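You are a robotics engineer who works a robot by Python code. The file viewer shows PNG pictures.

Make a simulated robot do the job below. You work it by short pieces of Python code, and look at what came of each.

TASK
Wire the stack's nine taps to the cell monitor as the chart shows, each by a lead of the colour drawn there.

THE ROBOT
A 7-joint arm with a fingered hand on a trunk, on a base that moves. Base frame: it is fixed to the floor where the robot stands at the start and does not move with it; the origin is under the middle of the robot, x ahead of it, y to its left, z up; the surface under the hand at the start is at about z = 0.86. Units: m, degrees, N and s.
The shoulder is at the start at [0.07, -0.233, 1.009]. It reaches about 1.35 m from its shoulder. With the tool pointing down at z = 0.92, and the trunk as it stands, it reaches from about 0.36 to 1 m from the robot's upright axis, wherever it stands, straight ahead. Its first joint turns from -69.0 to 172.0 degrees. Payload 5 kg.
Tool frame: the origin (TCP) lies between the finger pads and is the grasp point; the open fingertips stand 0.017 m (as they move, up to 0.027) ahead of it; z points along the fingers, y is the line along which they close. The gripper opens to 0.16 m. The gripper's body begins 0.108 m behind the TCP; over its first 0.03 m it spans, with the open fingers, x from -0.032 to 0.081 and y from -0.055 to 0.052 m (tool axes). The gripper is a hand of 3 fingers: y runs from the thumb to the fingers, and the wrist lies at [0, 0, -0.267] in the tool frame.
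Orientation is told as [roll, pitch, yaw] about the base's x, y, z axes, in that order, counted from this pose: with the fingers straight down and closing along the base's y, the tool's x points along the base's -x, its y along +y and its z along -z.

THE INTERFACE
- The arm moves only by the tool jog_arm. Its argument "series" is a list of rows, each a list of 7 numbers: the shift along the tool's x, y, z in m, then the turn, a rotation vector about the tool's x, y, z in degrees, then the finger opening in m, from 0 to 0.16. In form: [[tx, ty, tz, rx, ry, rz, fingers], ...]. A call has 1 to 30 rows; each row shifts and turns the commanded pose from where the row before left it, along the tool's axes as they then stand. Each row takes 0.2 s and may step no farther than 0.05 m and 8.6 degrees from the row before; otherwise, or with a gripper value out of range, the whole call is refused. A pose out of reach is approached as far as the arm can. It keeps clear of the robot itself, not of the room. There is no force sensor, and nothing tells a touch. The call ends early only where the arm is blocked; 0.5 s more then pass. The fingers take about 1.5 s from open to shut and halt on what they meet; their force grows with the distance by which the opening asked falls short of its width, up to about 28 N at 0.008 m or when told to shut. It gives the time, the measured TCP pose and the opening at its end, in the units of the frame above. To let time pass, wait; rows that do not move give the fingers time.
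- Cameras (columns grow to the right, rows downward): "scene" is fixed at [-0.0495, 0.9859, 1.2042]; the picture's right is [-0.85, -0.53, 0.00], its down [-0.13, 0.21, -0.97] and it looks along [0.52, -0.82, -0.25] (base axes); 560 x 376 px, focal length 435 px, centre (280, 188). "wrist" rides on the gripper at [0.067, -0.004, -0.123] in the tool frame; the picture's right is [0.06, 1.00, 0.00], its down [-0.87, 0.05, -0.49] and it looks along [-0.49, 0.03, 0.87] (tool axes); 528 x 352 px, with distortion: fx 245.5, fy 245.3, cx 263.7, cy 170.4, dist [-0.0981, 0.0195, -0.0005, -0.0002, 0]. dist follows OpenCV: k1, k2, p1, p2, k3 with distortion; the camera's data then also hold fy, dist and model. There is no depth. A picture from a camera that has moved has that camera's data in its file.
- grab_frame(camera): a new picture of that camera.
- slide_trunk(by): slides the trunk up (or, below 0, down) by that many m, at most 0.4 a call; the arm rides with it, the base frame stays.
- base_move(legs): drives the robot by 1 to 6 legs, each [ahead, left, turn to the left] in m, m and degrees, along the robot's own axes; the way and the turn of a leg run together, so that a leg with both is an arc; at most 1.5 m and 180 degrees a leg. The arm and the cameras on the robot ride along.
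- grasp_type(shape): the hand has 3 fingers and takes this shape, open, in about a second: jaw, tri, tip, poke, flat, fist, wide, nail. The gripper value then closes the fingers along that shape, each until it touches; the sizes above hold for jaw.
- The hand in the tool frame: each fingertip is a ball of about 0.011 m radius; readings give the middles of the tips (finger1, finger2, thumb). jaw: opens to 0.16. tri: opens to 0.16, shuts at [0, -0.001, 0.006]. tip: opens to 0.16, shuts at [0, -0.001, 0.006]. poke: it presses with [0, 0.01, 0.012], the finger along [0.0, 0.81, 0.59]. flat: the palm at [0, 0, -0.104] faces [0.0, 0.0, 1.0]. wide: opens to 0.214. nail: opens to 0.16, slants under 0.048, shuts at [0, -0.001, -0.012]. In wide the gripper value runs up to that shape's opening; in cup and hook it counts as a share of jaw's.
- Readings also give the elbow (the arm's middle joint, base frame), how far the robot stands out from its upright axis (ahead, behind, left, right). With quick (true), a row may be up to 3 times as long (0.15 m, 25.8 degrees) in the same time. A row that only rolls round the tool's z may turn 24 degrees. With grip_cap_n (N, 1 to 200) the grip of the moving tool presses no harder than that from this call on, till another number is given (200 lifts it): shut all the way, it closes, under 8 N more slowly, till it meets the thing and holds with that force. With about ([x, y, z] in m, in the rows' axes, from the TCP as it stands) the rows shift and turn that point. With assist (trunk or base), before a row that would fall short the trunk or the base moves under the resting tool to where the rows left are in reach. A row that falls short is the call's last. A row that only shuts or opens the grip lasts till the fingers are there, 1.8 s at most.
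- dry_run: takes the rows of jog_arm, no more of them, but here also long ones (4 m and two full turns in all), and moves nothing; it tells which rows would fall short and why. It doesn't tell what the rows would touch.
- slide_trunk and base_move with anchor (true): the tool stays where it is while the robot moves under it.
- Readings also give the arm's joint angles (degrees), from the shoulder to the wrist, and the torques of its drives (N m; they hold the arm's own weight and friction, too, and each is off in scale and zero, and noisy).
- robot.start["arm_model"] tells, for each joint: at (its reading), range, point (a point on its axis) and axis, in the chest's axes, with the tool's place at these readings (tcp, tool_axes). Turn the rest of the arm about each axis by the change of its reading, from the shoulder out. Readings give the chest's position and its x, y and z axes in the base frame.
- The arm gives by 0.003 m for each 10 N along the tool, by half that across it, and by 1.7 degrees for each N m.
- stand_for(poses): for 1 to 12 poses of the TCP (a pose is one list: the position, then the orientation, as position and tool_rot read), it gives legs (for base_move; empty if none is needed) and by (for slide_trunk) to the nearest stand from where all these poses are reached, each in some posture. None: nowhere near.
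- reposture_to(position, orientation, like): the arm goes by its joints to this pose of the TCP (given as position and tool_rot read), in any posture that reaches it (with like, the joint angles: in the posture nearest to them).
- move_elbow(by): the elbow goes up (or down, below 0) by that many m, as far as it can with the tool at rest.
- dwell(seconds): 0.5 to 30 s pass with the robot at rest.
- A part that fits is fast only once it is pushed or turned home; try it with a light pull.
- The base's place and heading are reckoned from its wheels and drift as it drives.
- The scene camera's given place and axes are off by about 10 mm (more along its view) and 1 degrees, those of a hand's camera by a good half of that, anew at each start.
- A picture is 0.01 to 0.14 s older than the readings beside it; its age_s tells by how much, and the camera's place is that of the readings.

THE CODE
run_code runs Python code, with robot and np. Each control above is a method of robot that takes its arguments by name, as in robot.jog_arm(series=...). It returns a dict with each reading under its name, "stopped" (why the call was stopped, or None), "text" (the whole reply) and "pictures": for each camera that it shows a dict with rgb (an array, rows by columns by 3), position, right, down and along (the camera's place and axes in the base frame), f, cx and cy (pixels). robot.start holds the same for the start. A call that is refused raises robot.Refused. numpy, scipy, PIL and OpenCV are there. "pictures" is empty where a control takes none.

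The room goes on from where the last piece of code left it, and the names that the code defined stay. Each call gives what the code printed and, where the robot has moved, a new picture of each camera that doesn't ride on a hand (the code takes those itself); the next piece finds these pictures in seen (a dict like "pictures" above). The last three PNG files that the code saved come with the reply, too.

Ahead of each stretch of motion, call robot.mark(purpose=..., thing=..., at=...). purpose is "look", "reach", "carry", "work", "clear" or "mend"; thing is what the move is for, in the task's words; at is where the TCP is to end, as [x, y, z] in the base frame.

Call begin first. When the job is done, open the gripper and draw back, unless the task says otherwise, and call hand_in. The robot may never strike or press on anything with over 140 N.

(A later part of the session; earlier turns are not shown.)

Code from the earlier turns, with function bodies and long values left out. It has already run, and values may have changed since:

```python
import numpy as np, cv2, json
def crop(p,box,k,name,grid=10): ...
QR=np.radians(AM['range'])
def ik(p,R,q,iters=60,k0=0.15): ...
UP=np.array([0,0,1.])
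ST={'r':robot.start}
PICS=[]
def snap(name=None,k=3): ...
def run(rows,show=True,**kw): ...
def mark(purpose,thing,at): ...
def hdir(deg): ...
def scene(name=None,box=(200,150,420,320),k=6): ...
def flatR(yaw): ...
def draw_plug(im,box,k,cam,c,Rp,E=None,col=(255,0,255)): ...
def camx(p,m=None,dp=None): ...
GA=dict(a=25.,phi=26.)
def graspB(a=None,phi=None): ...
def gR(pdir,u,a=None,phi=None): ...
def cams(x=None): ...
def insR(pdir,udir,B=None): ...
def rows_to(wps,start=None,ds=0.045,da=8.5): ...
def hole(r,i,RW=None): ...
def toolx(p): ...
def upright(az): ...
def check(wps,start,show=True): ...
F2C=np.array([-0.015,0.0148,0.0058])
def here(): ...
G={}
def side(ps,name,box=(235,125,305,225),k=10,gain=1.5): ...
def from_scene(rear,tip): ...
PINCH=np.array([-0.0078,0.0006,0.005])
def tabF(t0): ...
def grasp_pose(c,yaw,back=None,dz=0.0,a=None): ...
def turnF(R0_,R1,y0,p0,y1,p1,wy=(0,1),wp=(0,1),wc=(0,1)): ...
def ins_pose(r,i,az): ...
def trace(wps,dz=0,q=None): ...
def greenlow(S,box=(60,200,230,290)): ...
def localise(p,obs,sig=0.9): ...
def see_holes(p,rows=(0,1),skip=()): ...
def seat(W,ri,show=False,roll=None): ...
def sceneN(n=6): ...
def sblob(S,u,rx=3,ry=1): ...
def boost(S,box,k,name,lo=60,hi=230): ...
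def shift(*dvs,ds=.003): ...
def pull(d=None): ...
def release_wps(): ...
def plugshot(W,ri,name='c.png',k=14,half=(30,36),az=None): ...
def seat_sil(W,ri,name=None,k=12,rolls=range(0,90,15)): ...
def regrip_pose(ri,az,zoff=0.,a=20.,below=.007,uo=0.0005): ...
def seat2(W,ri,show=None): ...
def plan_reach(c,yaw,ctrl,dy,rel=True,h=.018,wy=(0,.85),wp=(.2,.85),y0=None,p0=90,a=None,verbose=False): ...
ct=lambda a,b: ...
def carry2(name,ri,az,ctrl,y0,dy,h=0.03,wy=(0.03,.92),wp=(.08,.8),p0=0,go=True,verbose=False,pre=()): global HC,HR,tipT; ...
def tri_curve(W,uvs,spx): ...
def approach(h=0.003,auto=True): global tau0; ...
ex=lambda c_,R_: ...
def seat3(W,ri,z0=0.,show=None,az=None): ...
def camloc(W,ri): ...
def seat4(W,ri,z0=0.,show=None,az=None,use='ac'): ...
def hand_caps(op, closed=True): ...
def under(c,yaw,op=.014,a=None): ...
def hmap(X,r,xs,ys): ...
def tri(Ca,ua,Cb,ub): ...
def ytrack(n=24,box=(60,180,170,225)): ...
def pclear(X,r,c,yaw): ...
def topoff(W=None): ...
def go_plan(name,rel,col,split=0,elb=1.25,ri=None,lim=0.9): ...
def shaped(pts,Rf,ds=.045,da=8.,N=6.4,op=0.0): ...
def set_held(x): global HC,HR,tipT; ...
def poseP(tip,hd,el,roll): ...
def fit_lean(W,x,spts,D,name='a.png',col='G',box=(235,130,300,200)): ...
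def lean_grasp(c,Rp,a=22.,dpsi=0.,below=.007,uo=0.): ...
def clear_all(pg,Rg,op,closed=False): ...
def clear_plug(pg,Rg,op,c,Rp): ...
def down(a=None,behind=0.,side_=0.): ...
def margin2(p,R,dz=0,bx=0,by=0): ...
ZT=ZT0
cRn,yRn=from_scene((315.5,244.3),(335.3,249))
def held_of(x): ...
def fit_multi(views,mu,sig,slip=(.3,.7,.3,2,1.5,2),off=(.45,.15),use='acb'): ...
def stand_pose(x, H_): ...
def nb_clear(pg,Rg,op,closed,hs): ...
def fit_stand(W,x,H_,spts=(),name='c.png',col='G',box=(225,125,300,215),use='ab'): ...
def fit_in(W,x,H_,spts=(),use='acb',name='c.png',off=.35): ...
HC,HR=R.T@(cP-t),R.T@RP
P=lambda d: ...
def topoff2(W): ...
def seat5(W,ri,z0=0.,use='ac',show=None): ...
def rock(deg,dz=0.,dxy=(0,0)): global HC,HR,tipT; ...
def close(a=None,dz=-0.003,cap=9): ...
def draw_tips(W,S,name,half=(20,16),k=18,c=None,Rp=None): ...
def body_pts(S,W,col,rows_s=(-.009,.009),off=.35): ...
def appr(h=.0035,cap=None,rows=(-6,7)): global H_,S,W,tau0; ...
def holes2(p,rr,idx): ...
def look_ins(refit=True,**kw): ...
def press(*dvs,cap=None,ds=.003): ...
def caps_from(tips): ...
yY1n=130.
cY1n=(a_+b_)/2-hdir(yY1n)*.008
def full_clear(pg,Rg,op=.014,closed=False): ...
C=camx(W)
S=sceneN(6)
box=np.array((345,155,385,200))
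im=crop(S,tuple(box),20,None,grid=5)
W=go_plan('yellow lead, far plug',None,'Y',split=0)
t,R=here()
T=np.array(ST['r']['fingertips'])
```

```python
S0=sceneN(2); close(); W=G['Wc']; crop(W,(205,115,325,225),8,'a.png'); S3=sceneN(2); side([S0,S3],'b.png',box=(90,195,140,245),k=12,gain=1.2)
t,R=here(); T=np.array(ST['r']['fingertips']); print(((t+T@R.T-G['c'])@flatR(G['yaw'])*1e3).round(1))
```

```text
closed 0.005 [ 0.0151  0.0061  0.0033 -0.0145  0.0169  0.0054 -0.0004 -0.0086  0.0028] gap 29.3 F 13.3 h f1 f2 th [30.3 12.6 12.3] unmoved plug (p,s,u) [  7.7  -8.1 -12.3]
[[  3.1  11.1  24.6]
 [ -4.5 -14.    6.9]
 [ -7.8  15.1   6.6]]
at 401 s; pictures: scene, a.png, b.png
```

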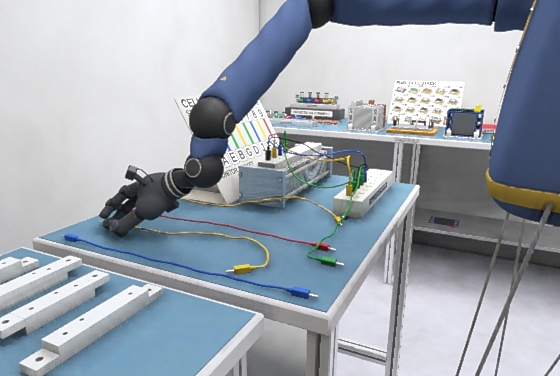

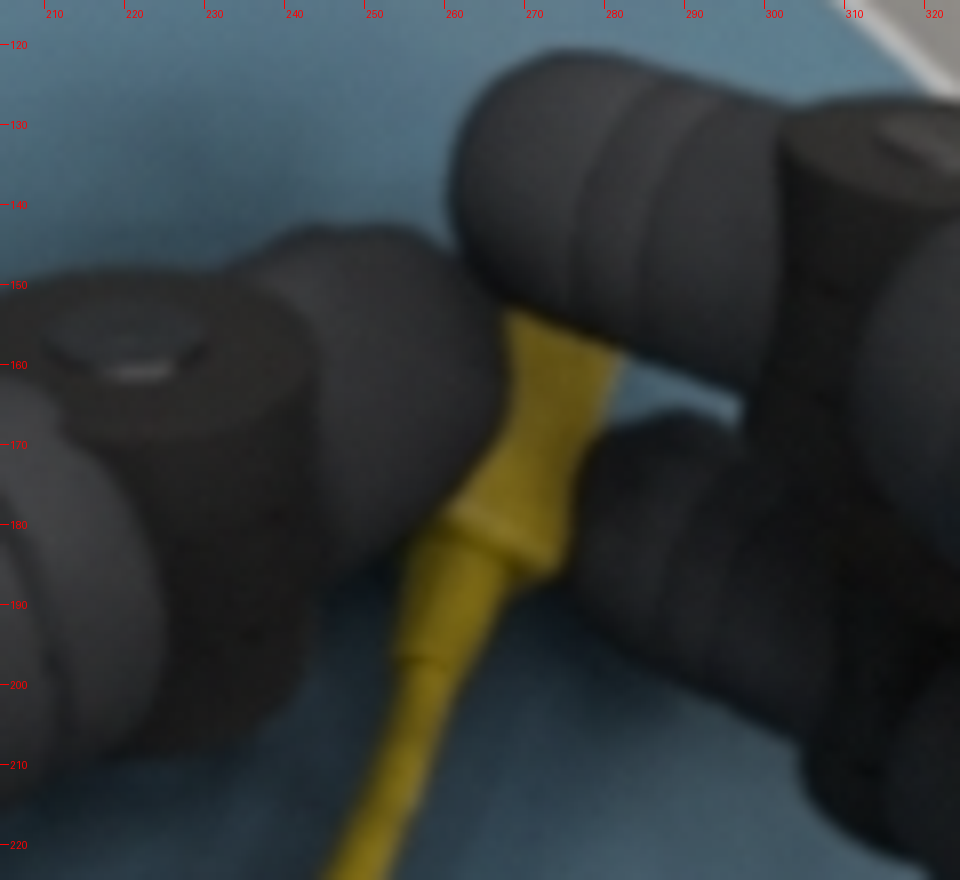

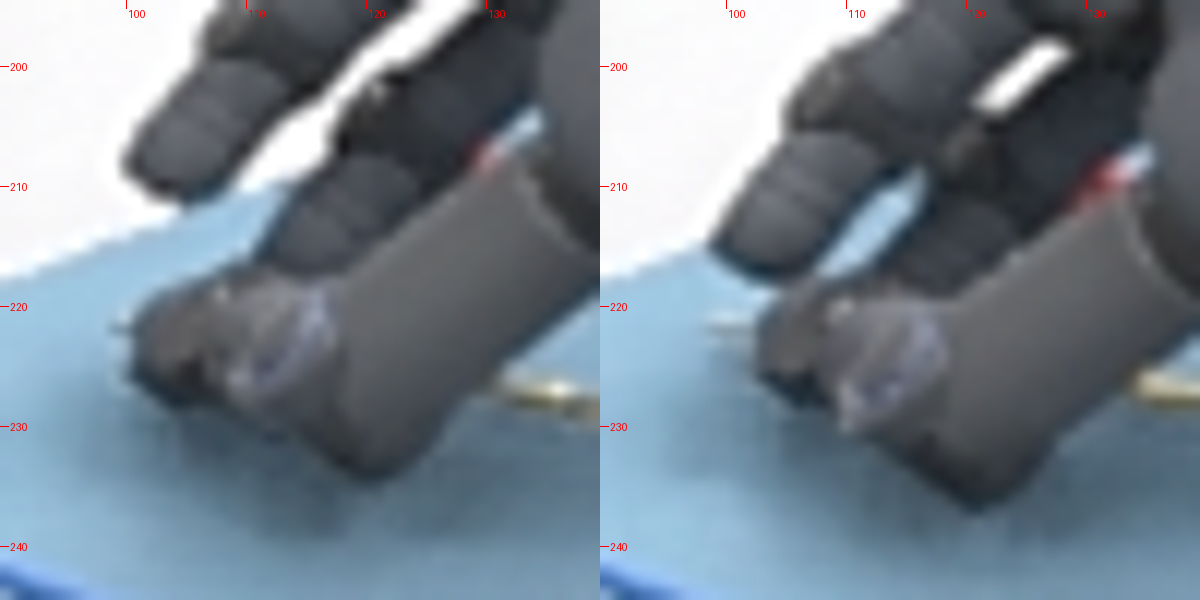

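```python
MU=np.array([1.2,0,-3.2,-4,-2,2.]); set_held(MU); G['xid']=G['Wc']['id']
t,R=here(); Rh=insR(HR[:,0],hdir(-55)); t1=t+[0,0,.014]
pts=[t1,(.705,.425,1.03),(.61,.42,1.16),(.49,.41,1.255),(.40,.37,1.325),(.385,.28,1.36),(.39,.185,1.35)]
wps=[(t1,R,0.0)]+shaped(pts,turnF(R,Rh,14.6,0,-55,90,wy=(.08,.8),wp=(0.1,.75),wc=(0,.8)),ds=.049)
w_,em,q_=check(wps,(t,R)); rows=rows_to(wps,start=(t,R),ds=.0499,da=8.59); d=robot.dry_run(series=rows[:30])['text'].split('\n')[0]; print(len(rows),d)
slv=np.array([.349,.43,.866]); print([round(float(np.linalg.norm(w[0]+w[1]@(HC-HR[:,0]*.0235)-slv)),3) for w in wps])
if 'every row' in d:
    mark('carry','yellow lead, plug to socket F',hole(1,5)+[0,0,.03]); r=run(rows); print(np.ravel(r['fingertips']),r['elbow'])
    L=[scene() for _ in range(3)]; side(L,'a.png',box=(260,150,360,260),k=5,gain=1.0); W=snap('b.png',2); G['Wl']=W; side([G['Wc'],W],'c.png',box=(235,140,300,215),k=10,gain=1.8)
```

```text
{'stack': (0.214, 'fa'), 'mon': (0.298, 'j6'), 'chart': (0.171, 'f2M'), 'table': (0.02, 'thP')} ik 0.0 [123.  37. -93. 116. -60.  53. -57.]
28 every row is in reach
[0.372, 0.372, 0.372, 0.371, 0.37, 0.368, 0.366, 0.365, 0.365, 0.366, 0.368, 0.372, 0.377, 0.384, 0.392, 0.403, 0.416, 0.431, 0.449, 0.469, 0.488, 0.504, 0.52, 0.533, 0.544, 0.55, 0.553, 0.553]
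t 407.5 stop None p [0.3928, 0.1863, 1.3488] rot [-17.6, -28.7, 161.8] op 0.0 q [118.6, 35.9, -85.8, 114.6, -66.7, 51.8, -57.9]
[ 0.0146  0.0066  0.0052 -0.0143  0.0093  0.0061  0.0006 -0.0075  0.0032] [0.3337, -0.3708, 1.5629]
at 408 s; pictures: scene, a.png, b.png, c.png
```

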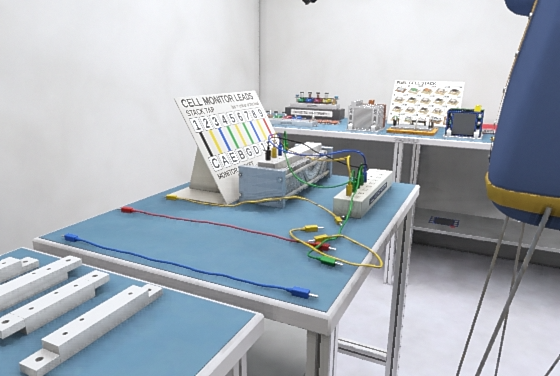

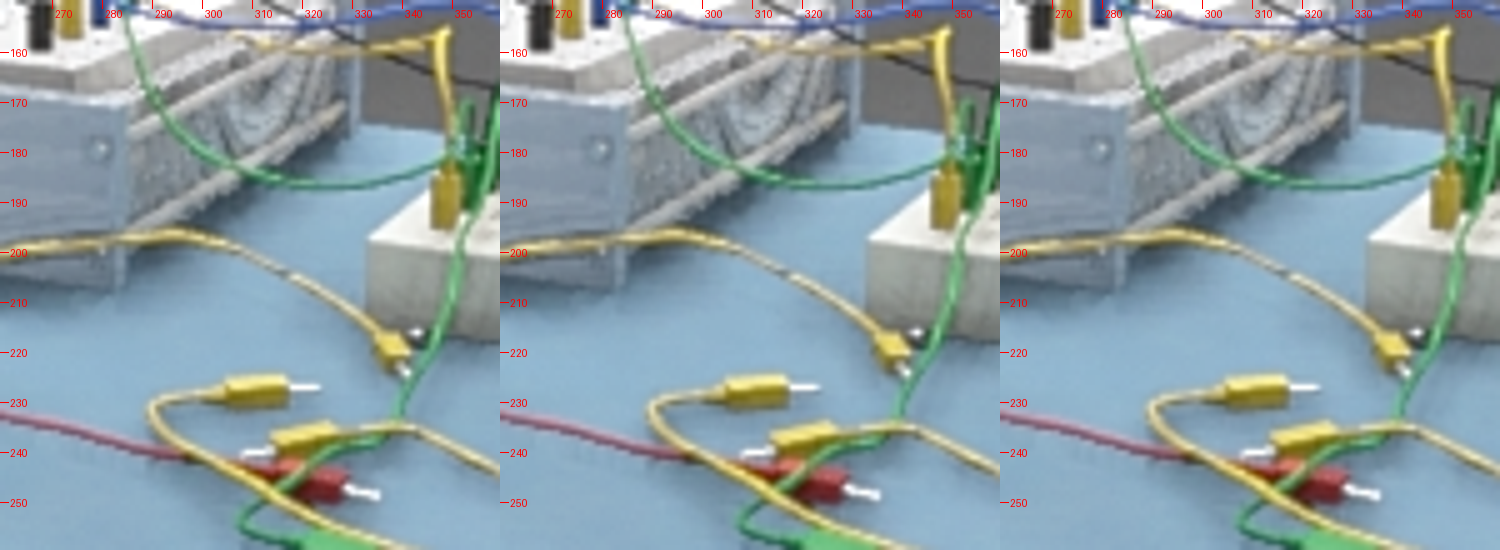

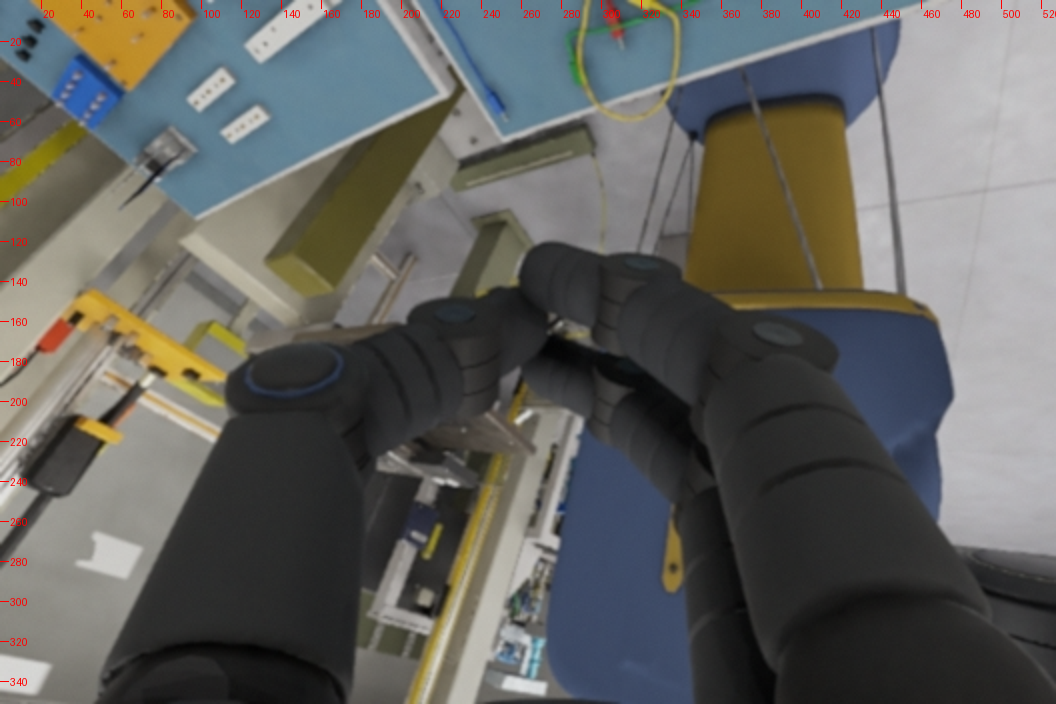

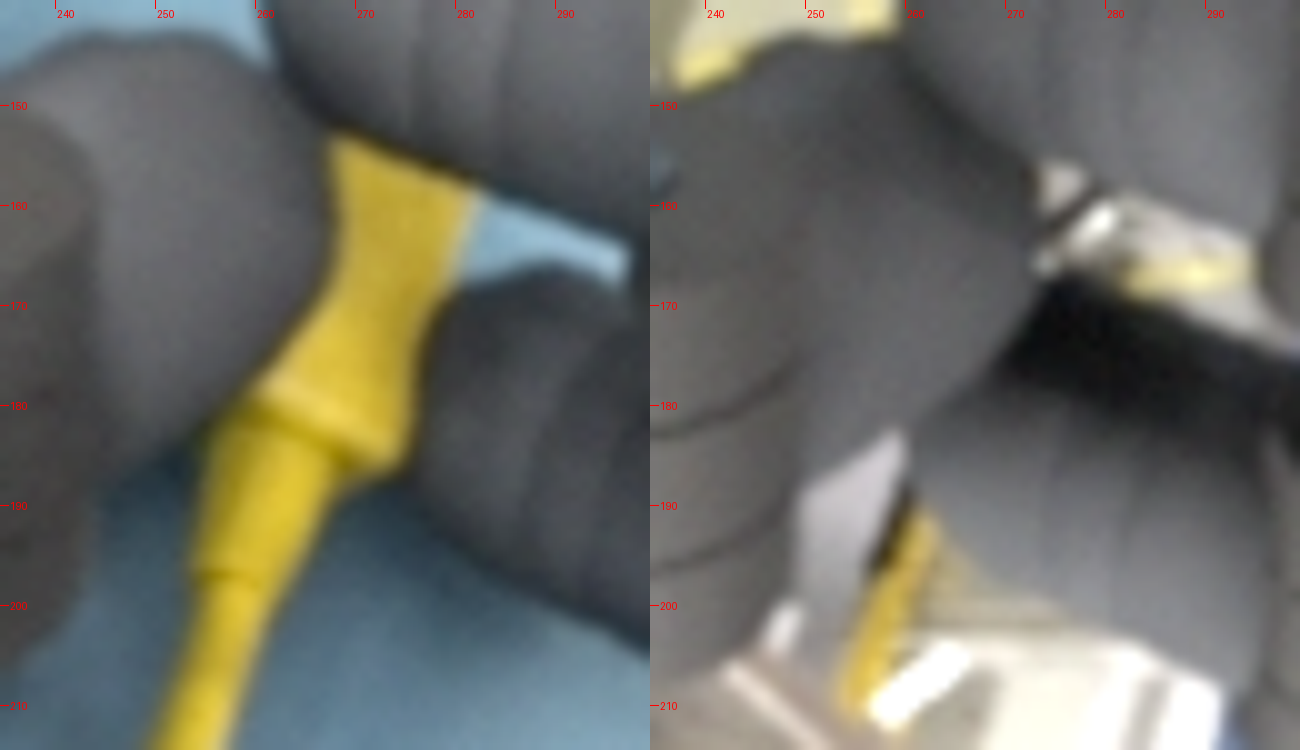

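```python
S=sceneN(8); side([S],'a.png',box=(275,205,395,285),k=13,gain=1.05); side([W],'b.png',box=(260,0,370,75),k=13,gain=1.0)
cA,yA=from_scene((305,228),(323.3,226.8)); cB,yB=from_scene((326.5,236),(308,240.3)); print(cA,yA,cB,yB)
```

```text
len 0.0413
len 0.0463
[0.3583 0.2091 0.8663] -136.17941520675947 [0.3145 0.2471 0.8663] 63.34454220059106
at 408 s; pictures: a.png, b.png
```

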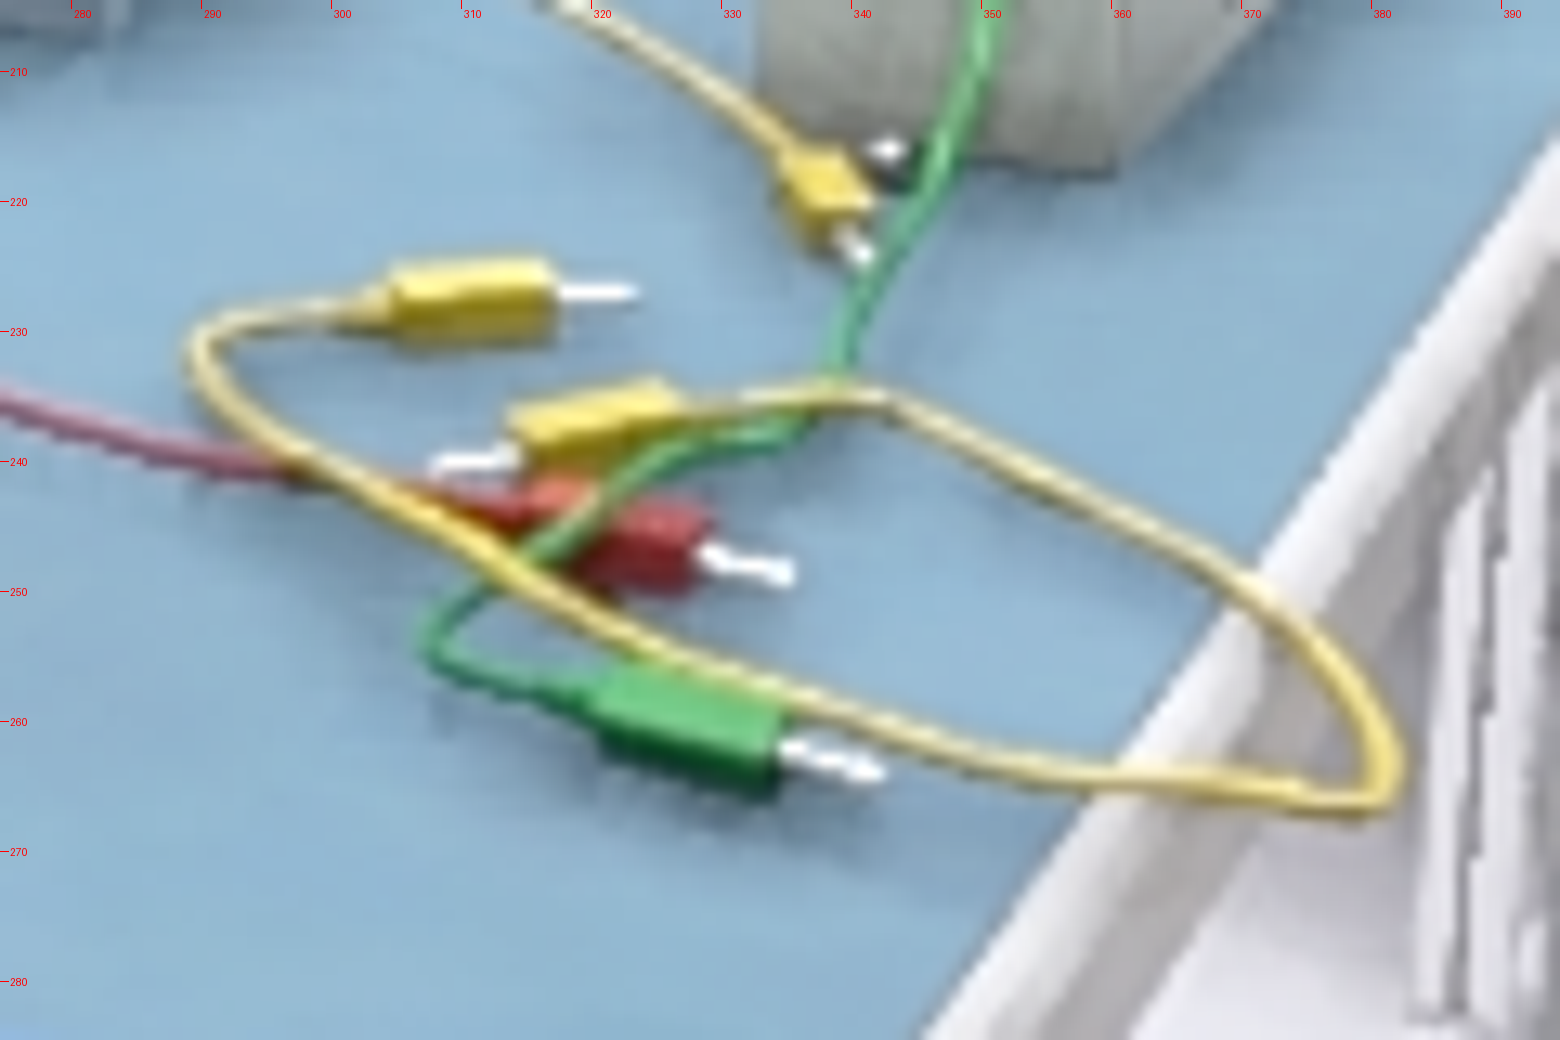

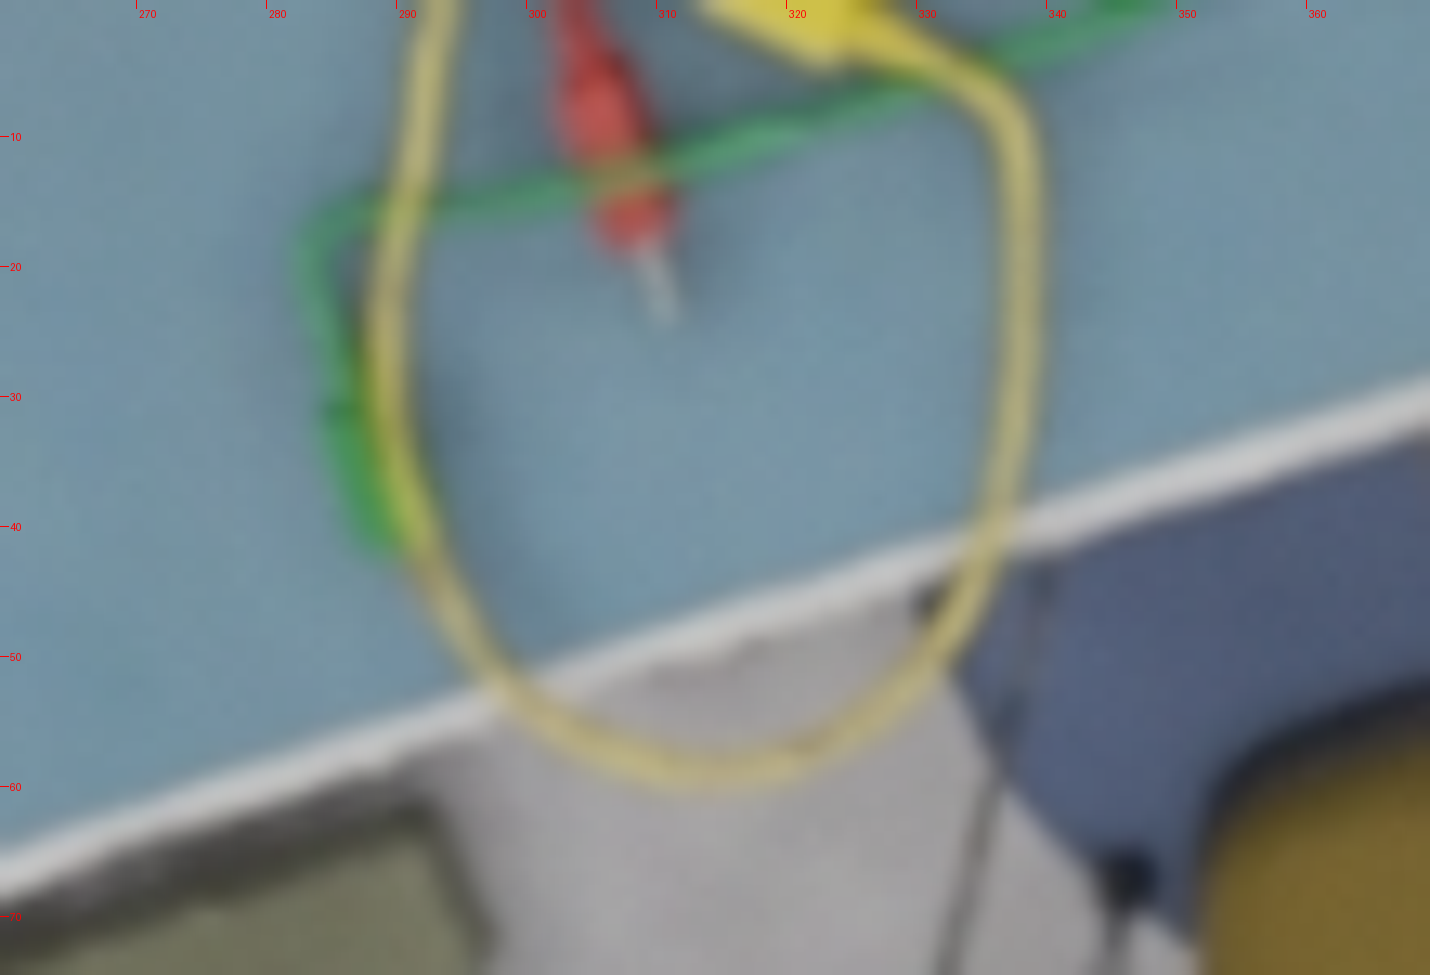

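```python
GA.update(a=32,phi=32); G['back']=.008
X,r_=under(cA,yA); print('B',pclear(X,r_,cB,yB),'Rn',pclear(X,r_,cRn,yRn),'Y1n',pclear(X,r_,cY1n,yY1n),full_clear(*grasp_pose(cA,yA)))
plan_reach(cA,yA,lambda a,b:[a+[.02,.03,-.12],b+[.03,.03,.16]],-1,rel=False,y0=-55,p0=90,wy=(0,.85),wp=(0,.8),h=.02)
pre,wps,pg,_,_=G['plan']
if 'every row' in robot.dry_run(series=rows_to(wps,start=here(),ds=.0499,da=8.59)[:30])['text']:
    G['plan']=([],wps,pg,cA,yA); _m=mark; mark=lambda p,t_,a:_m('mend',t_,a)
    W=go_plan('yellow lead (slipped from the pinch)',None,'Y',split=0); mark=_m
```

```text
B 15.2 Rn 36.1 Y1n 55.2 {'stack': 100, 'mon': 104, 'chart': 167, 'plugs': 133}
{'stack': (0.097, 'thP'), 'mon': (0.104, 'th'), 'chart': (0.16, 'thP'), 'table': (0.006, 'thP')} ik 0.0617 [ 102.  -23. -146.   81.  -84.   65.   -6.]
0 18 would fall short: row 15 (row 15: joint 2, 5 at its end (1 is at the shoulder); short by 0.024 m and 8.0 degrees; the last pose is in reach with the trunk moved by -0.3 m; with assist the robot looks for a place from which the rows are in reach)
at 408 s; pictures: scene
```

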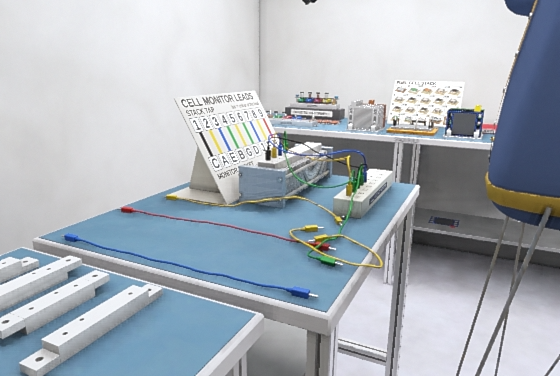

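```python
def best_q(p,R,dz=0,bx=0,by=0,n=14):
    r=ST['r']; Cc=np.array(r['chest position'])+[bx,by,dz]; q0=np.radians(r['joint angles']); best=None; rs=np.random.RandomState(0)
    for k in range(n):
        q=q0.copy() if k==0 else np.clip(np.radians([95,10,-115,95,-60,55,20])+rs.randn(7)*np.radians([25,20,20,10,15,15,40]),QR[:,0]+.05,QR[:,1]-.05)
        q,e=ik(p-Cc,R,q,80); m=np.degrees(np.minimum(q-QR[:,0],QR[:,1]-q)).min()-e*1000
        if best is None or m>best[0]: best=(round(m),np.degrees(q).round().astype(int).tolist())
    return best
for a,y in ((32,224),(32,212),(32,204),(40,224),(40,214)):
    pg,Rg=grasp_pose(cA,y,a=a); print(a,y,best_q(pg,Rg,n=4),'dz-.15',best_q(pg,Rg,-.15,n=4),'by+.15',best_q(pg,Rg,0,0,.15,n=4),'bx+.08',best_q(pg,Rg,0,.08,0,n=4))
print(ST['r']['text'] if 'text' in ST['r'] else ST['r'].keys())
```

```text
32 224 (-15, [102, -23, -145, 81, -84, 65, -6]) dz-.15 (-36, [120, -23, -146, 90, -80, 77, -10]) by+.15 (3, [103, -10, -144, 95, -80, 53, -1]) bx+.08 (3, [102, -20, -137, 93, -77, 60, 12])
32 212 (2, [102, -20, -145, 82, -75, 70, 7]) dz-.15 (1, [120, -21, -146, 92, -67, 82, 9]) by+.15 (3, [102, -4, -144, 93, -78, 58, 6]) bx+.08 (10, [100, -13, -134, 94, -73, 61, 22])
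32 204 (5, [101, -14, -142, 83, -73, 70, 16]) dz-.15 (5, [118, -15, -142, 92, -66, 81, 18]) by+.15 (5, [102, 0, -142, 93, -76, 60, 11]) bx+.08 (13, [98, -7, -132, 95, -71, 61, 30])
40 224 (6, [104, -17, -137, 88, -77, 55, 7]) dz-.15 (5, [120, -18, -136, 96, -74, 67, 5]) by+.15 (8, [104, -3, -138, 101, -76, 45, 7]) bx+.08 (9, [103, -14, -131, 99, -73, 50, 20])
40 214 (10, [103, -12, -135, 88, -74, 57, 15]) dz-.15 (10, [118, -13, -135, 96, -72, 69, 15]) by+.15 (9, [103, 1, -137, 99, -75, 48, 12]) bx+.08 (13, [101, -8, -129, 99, -71, 51, 28])
time: 407.5
position: [0.3928, 0.1863, 1.3488]
tool_rot: [-17.6, -28.7, 161.8]
opening: 0.0
shape: jaw
fingertips: [[0.0146, 0.0066, 0.0052], [-0.0143, 0.0093, 0.0061], [0.0006, -0.0075, 0.0032]]
joint angles: [118.6, 35.9, -85.8, 114.6, -66.7, 51.8, -57.9]
joint torques: [39.84, -5.39, 22.86, -8.95, 1.99, 0.42, 0.03]
elbow: [0.3337, -0.3708, 1.5629]
joints allow a turn about the tool's z of: [230.0, -120.0]
trunk travel left (down, up): [-0.719, 0.221]
robot x, y, heading: [-0.1484, 0.1646, -0.1]
stands out: [0.689, 0.28, 0.28, 0.618]
chest position: [-0.1446, 0.1559, 1.3289]
chest axes: [[1.0, -0.0041, -0.0042], [0.0042, 1.0, 0.0032], [0.0042, -0.0033, 1.0]]
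at 408 s; pictures: none, as the robot has not moved
```

```python
GA.update(a=35,phi=32)
plan_reach(cA,214.,lambda a,b:[a+[.02,.03,-.12],b+[.03,.03,.16]],-1,rel=False,y0=-55,p0=90,wy=(0,.85),wp=(0,.9),h=.02)
pre,wps,pg,_,_=G['plan']; t,R=here(); d=robot.dry_run(series=rows_to(wps+[(grasp_pose(cA,214.,dz=-.004)+(.014,))],start=(t,R),ds=.0499,da=8.59)[:30])['text']; print(d[:200])
if 'every row' in d:
    G['plan']=([],wps,pg,cA,yA+360); _m=mark; mark=lambda p,t_,a:_m('mend',t_,a)
    try: W=go_plan('yellow lead (slipped from the pinch)',None,'Y',split=0)
    finally: mark=_m
```

```text
{'stack': (0.081, 'thP'), 'mon': (0.101, 'th'), 'chart': (0.154, 'palm'), 'table': (0.009, 'thP')} ik 0.0 [ 103.  -18. -142.   85.  -75.   65.   10.]
0 18 every row is in reach
every row is in reach
fingertips at the last pose, as now bent (base frame): [[0.359, 0.202, 0.881], [0.361, 0.225, 0.861], [0.37, 0.207, 0.866]]
t 411.7 stop None p [0.3753, 0.2109, 0.8938] rot [37.1, 44.1, 81.2] op 0.0135 q [105.9, -18.0, -142.5, 85.8, -73.2, 67.0, 10.0]
elbow [0.4323, 0.1199, 1.4434]
plug [0.3592 0.2106 0.8663] 223.8 66 rms 0.62 tip [270.9172 135.1913]
at 412 s; pictures: scene, a.png, b.png
```

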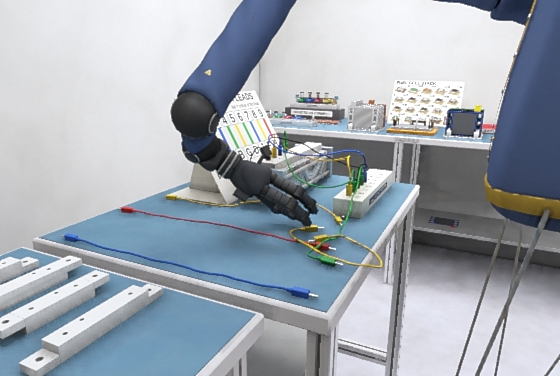

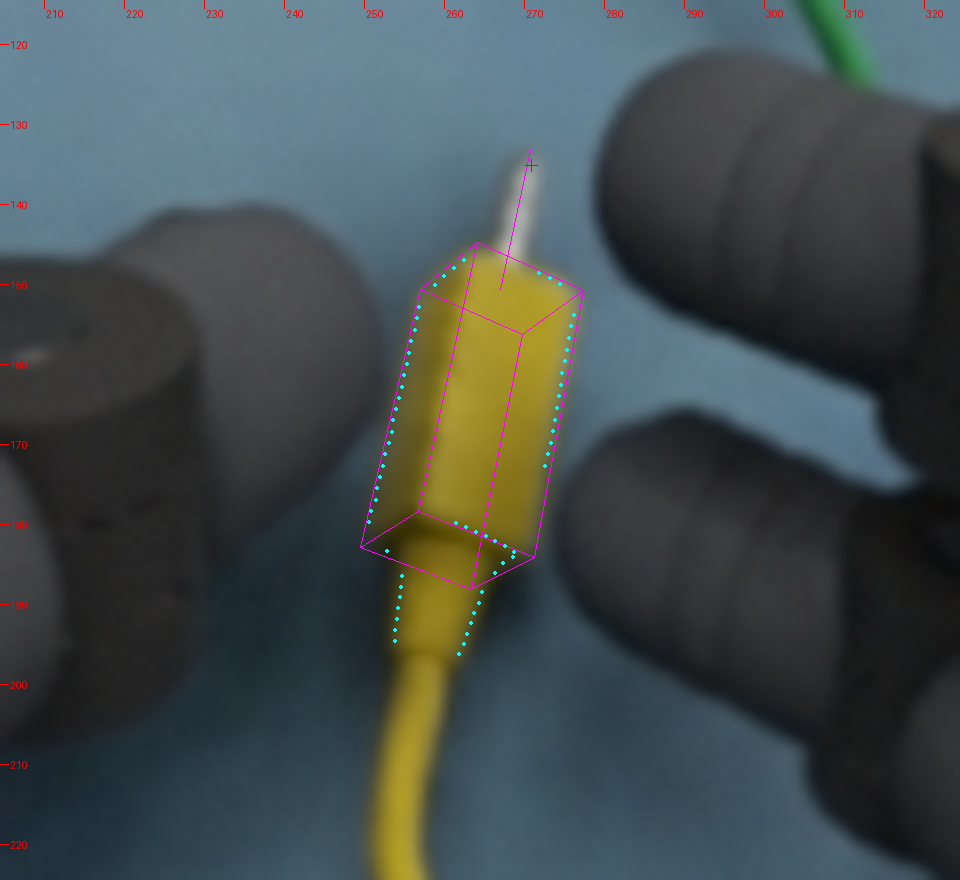

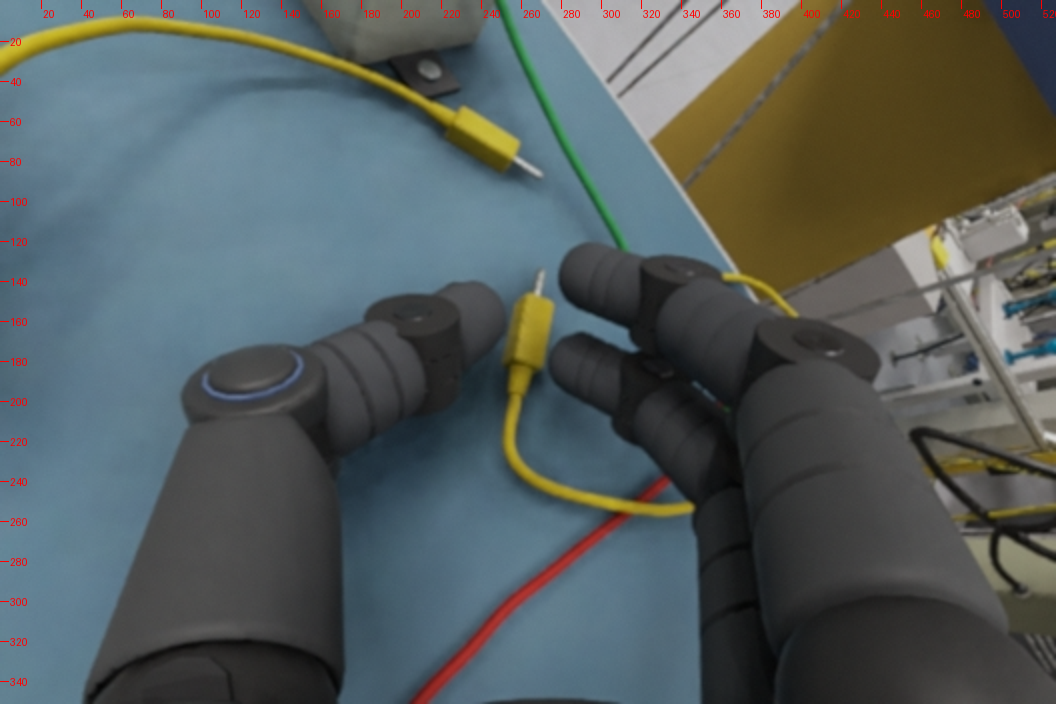

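```python
def grasp_pose(c,yaw,back=None,dz=0.0,a=None):
    back=G.get('back',0.0088) if back is None else back
    R=gR(hdir(yaw+G.get('dyaw',0)),UP,a); t=np.r_[c[:2],0]-hdir(yaw)*back-R@PINCH
    t[2]=ZT+0.0090+dz-(R@F2C)[2]; return t,R
G['dyaw']=-7.; t,R=here(); print(robot.dry_run(series=rows_to([grasp_pose(G['c'],G['yaw'],dz=-.005)+(.014,)],start=(t,R)))['text'][:60])
mark('reach','yellow lead, plug for socket F',grasp_pose(G['c'],G['yaw'])[0]); down()
t,R=here(); T=np.array(ST['r']['fingertips']); print(((t+T@R.T)[:,2]-ZT)*1e3, ((t+T@R.T-G['c'])@flatR(G['yaw'])*1e3).round(1),ST['r']['joint angles'])
```

```text
every row is in reach
fingertips at the last pose, as now be
plug [0.3581 0.2108 0.8663] 223.8 59 rms 0.42 tip [269.9692 130.5494]
err (p,s,u) [-2.2  0.5  1.2] F 3.5
[38.7307 18.11   13.6001] [[  6.2  -3.9  33. ]
 [-10.7 -17.7  12.4]
 [-10.2  22.4   7.9]] [105.8, -19.9, -143.5, 86.3, -71.8, 66.3, 9.6]
at 412 s; pictures: scene, a.png
```

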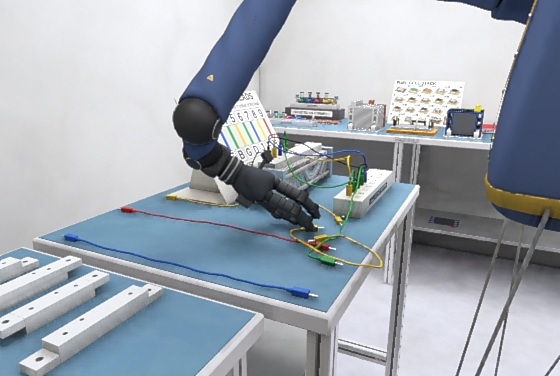

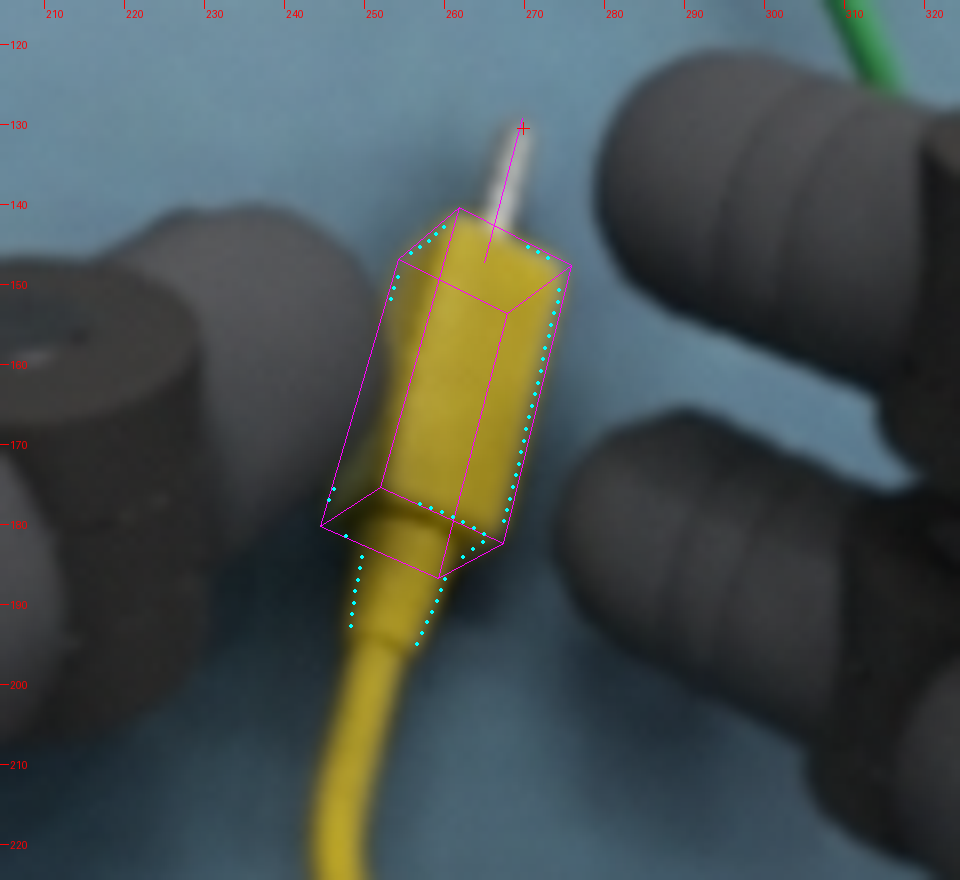

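```python
def close(a=None,dz=-0.0035,cap=10,phi=30):
    ph0=GA['phi']; GA['phi']=phi; F_=flatR(G['yaw'])
    def P(d): p,R=grasp_pose(G['c'],G['yaw'],dz=d,a=a); return p-F_[:,1]*.001+F_[:,0]*.0005,R
    t,R=here(); wps=[(*P(.0035),.008),(*P(-.0005),.008),(*P(dz),.008),(*P(dz),0.0),(*P(dz),0.0)]; GA['phi']=ph0
    r=run(rows_to(wps,start=(t,R)),False,grip_cap_n=cap); W=snap(); G['Wc']=W; t,R=toolx(W); T=np.array(r['fingertips'])
    G['hc'],G['hR']=R.T@(G['c']-t),R.T@F_; print('closed',r['opening'],np.ravel(T),'gap',(np.linalg.norm(T[1]-T[2])*1e3).round(1),'F',tabF(G['t0']),'h f1 f2 th',(((t+T@R.T)[:,2]-ZT)*1e3).round(1),'unmoved plug (p,s,u)',(G['hc']@graspB()*1e3).round(1))
    print('tips from the plug',((t+T@R.T-G['c'])@F_*1e3).round(1).tolist())
def span(W):
    """right edge of the thumb and left edge of finger 2 against the plug, in px"""
    a=W['rgb'].astype(float); ch=a.max(2)-a.min(2); out=[]
    for rows,xs,sg in ((range(159,164),np.arange(258,274),1),(range(177,181),np.arange(266,282),-1)):
        e=[]
        for v in rows:
            r=(ch[v,xs]/(a[v,xs].max(1)+10))[::sg]; x=xs[::sg]; h=(r.max()+r[:3].min())/2; i=np.argmax(r>h); e.append(x[i-1]+sg*(h-r[i-1])/(r[i]-r[i-1]))
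        out.append(round(float(np.mean(e)),2))
    return out,round(out[1]-out[0],2)
S0=sceneN(2); close(); W=G['Wc']; crop(W,(205,115,325,225),8,'a.png'); S3=sceneN(2); side([S0,S3],'b.png',box=(285,200,335,250),k=12,gain=1.2)
for p in PICS[165:]:
    if p['op']<.008: print(p['id'],p['tcp'][0][2].round(3),span(p))
```

```text
closed 0.0098 [ 0.0148  0.0091  0.0034 -0.0156  0.0145  0.0045  0.0002 -0.0107  0.0021] gap 29.8 F 28.9 h f1 f2 th [31.6 11.8 13.7] unmoved plug (p,s,u) [  8.7  -3.6 -13.5]
tips from the plug [[4.4, 2.6, 25.9], [-10.5, -15.8, 6.1], [-8.3, 13.9, 8.0]]
166 0.878 ([268.33, 274.62], 6.29)
167 0.921 ([264.99, 274.13], 9.14)
168 1.391 ([266.1, 273.11], 7.01)
169 1.305 ([267.23, 272.59], 5.36)
170 0.974 ([266.91, 272.48], 5.57)
171 0.967 ([265.1, 270.79], 5.69)
172 0.947 ([265.74, 270.62], 4.88)
173 0.94 ([265.6, 270.58], 4.98)
174 0.935 ([270.63, 275.88], 5.25)
175 0.935 ([267.8, 276.2], 8.4)
177 0.938 ([267.94, 279.02], 11.08)
178 0.927 ([268.35, 279.3], 10.95)
179 0.924 ([269.48, 279.57], 10.09)
180 0.923 ([267.1, 279.5], 12.4)
181 0.926 ([269.02, 279.98], 10.96)
182 0.926 ([267.06, 279.89], 12.83)
186 0.879 ([266.9, 274.73], 7.83)
187 0.937 ([265.56, 273.98], 8.42)
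188 0.976 ([265.38, 272.51], 7.13)
189 0.95 ([264.79, 272.27], 7.48)
190 0.95 ([264.74, 272.15], 7.41)
191 0.943 ([264.8, 272.13], 7.33)
192 0.936 ([269.73, 271.87], 2.14)
193 0.929 ([270.12, 272.05], 1.93)
194 0.931 ([270.62, 272.58], 1.96)
195 0.93 ([270.76, 272.9], 2.14)
196 0.93 ([271.03, 272.97], 1.94)
200 0.878 ([267.76, 276.79], 9.03)
201 1.349 ([274.52, 273.26], -1.26)
at 414 s; pictures: scene, a.png, b.png
```

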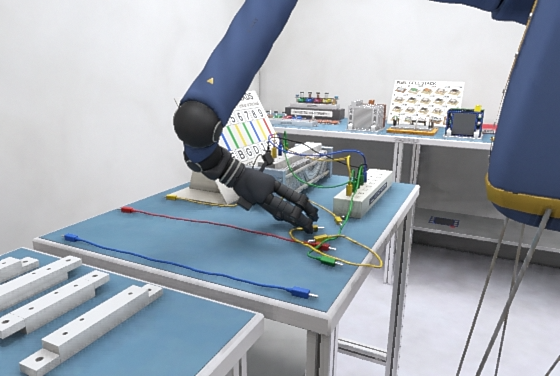

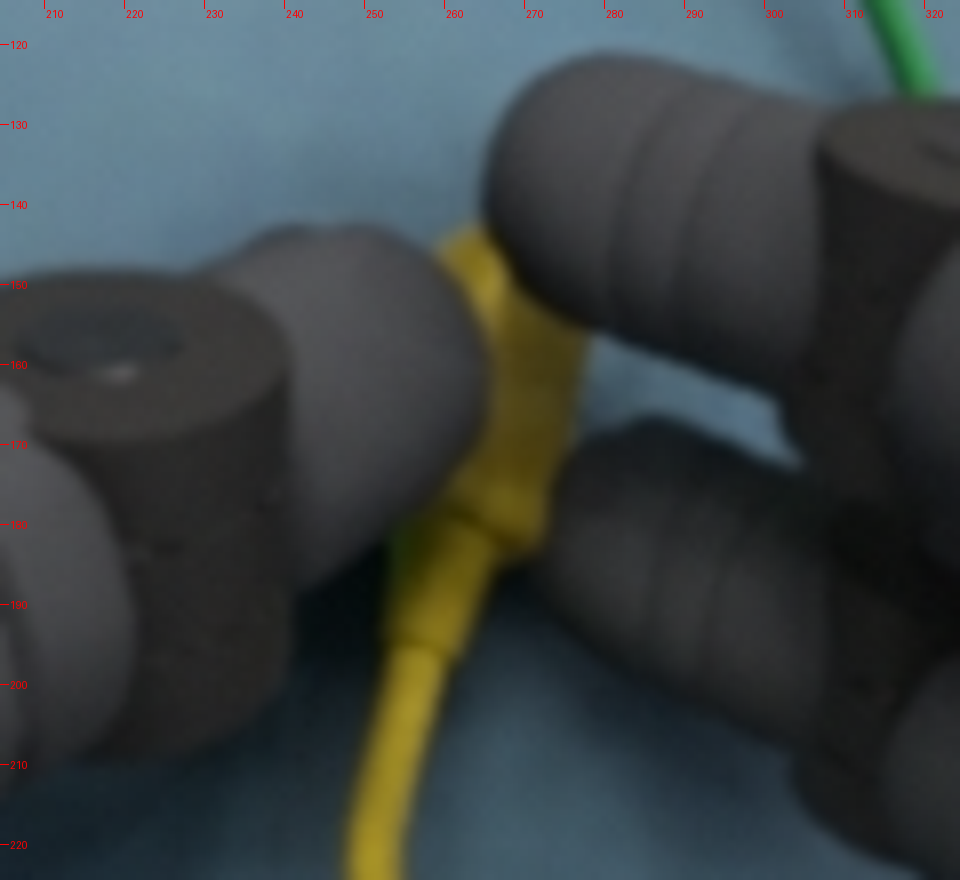

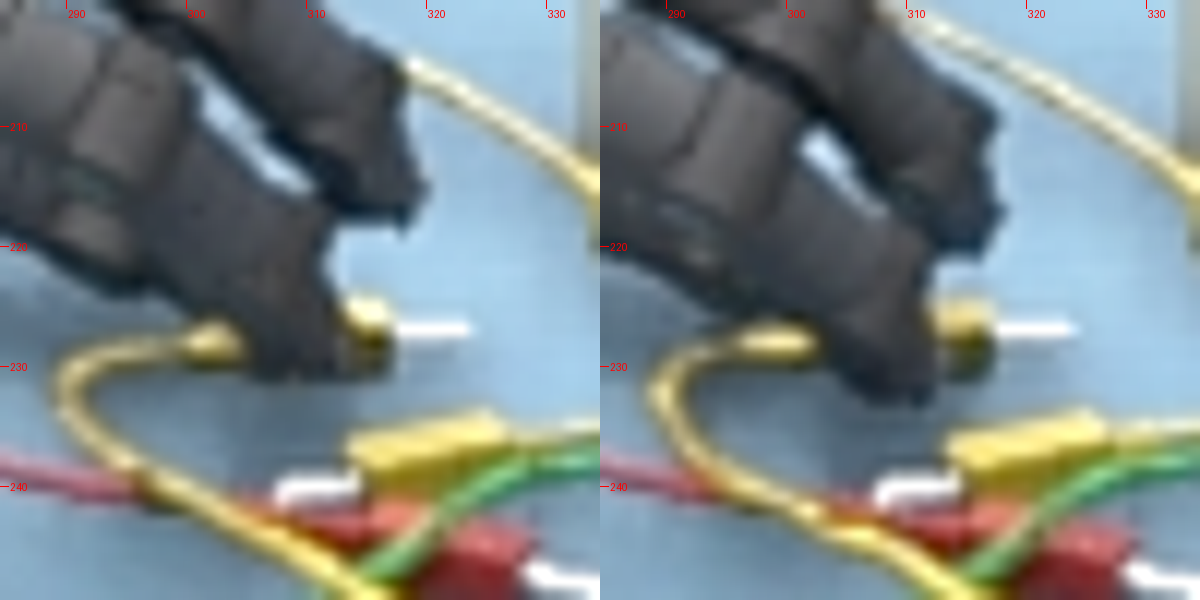

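```python
import inspect
print(GA, MU)
W=snap('a.png',2); S=sceneN(3); crop(S,(0,0,560,376),2,'b.png',grid=20)
```

```text
{'a': 35, 'phi': 32} [ 1.2  0.  -3.2 -4.  -2.   2. ]
at 414 s; pictures: a.png, b.png
```

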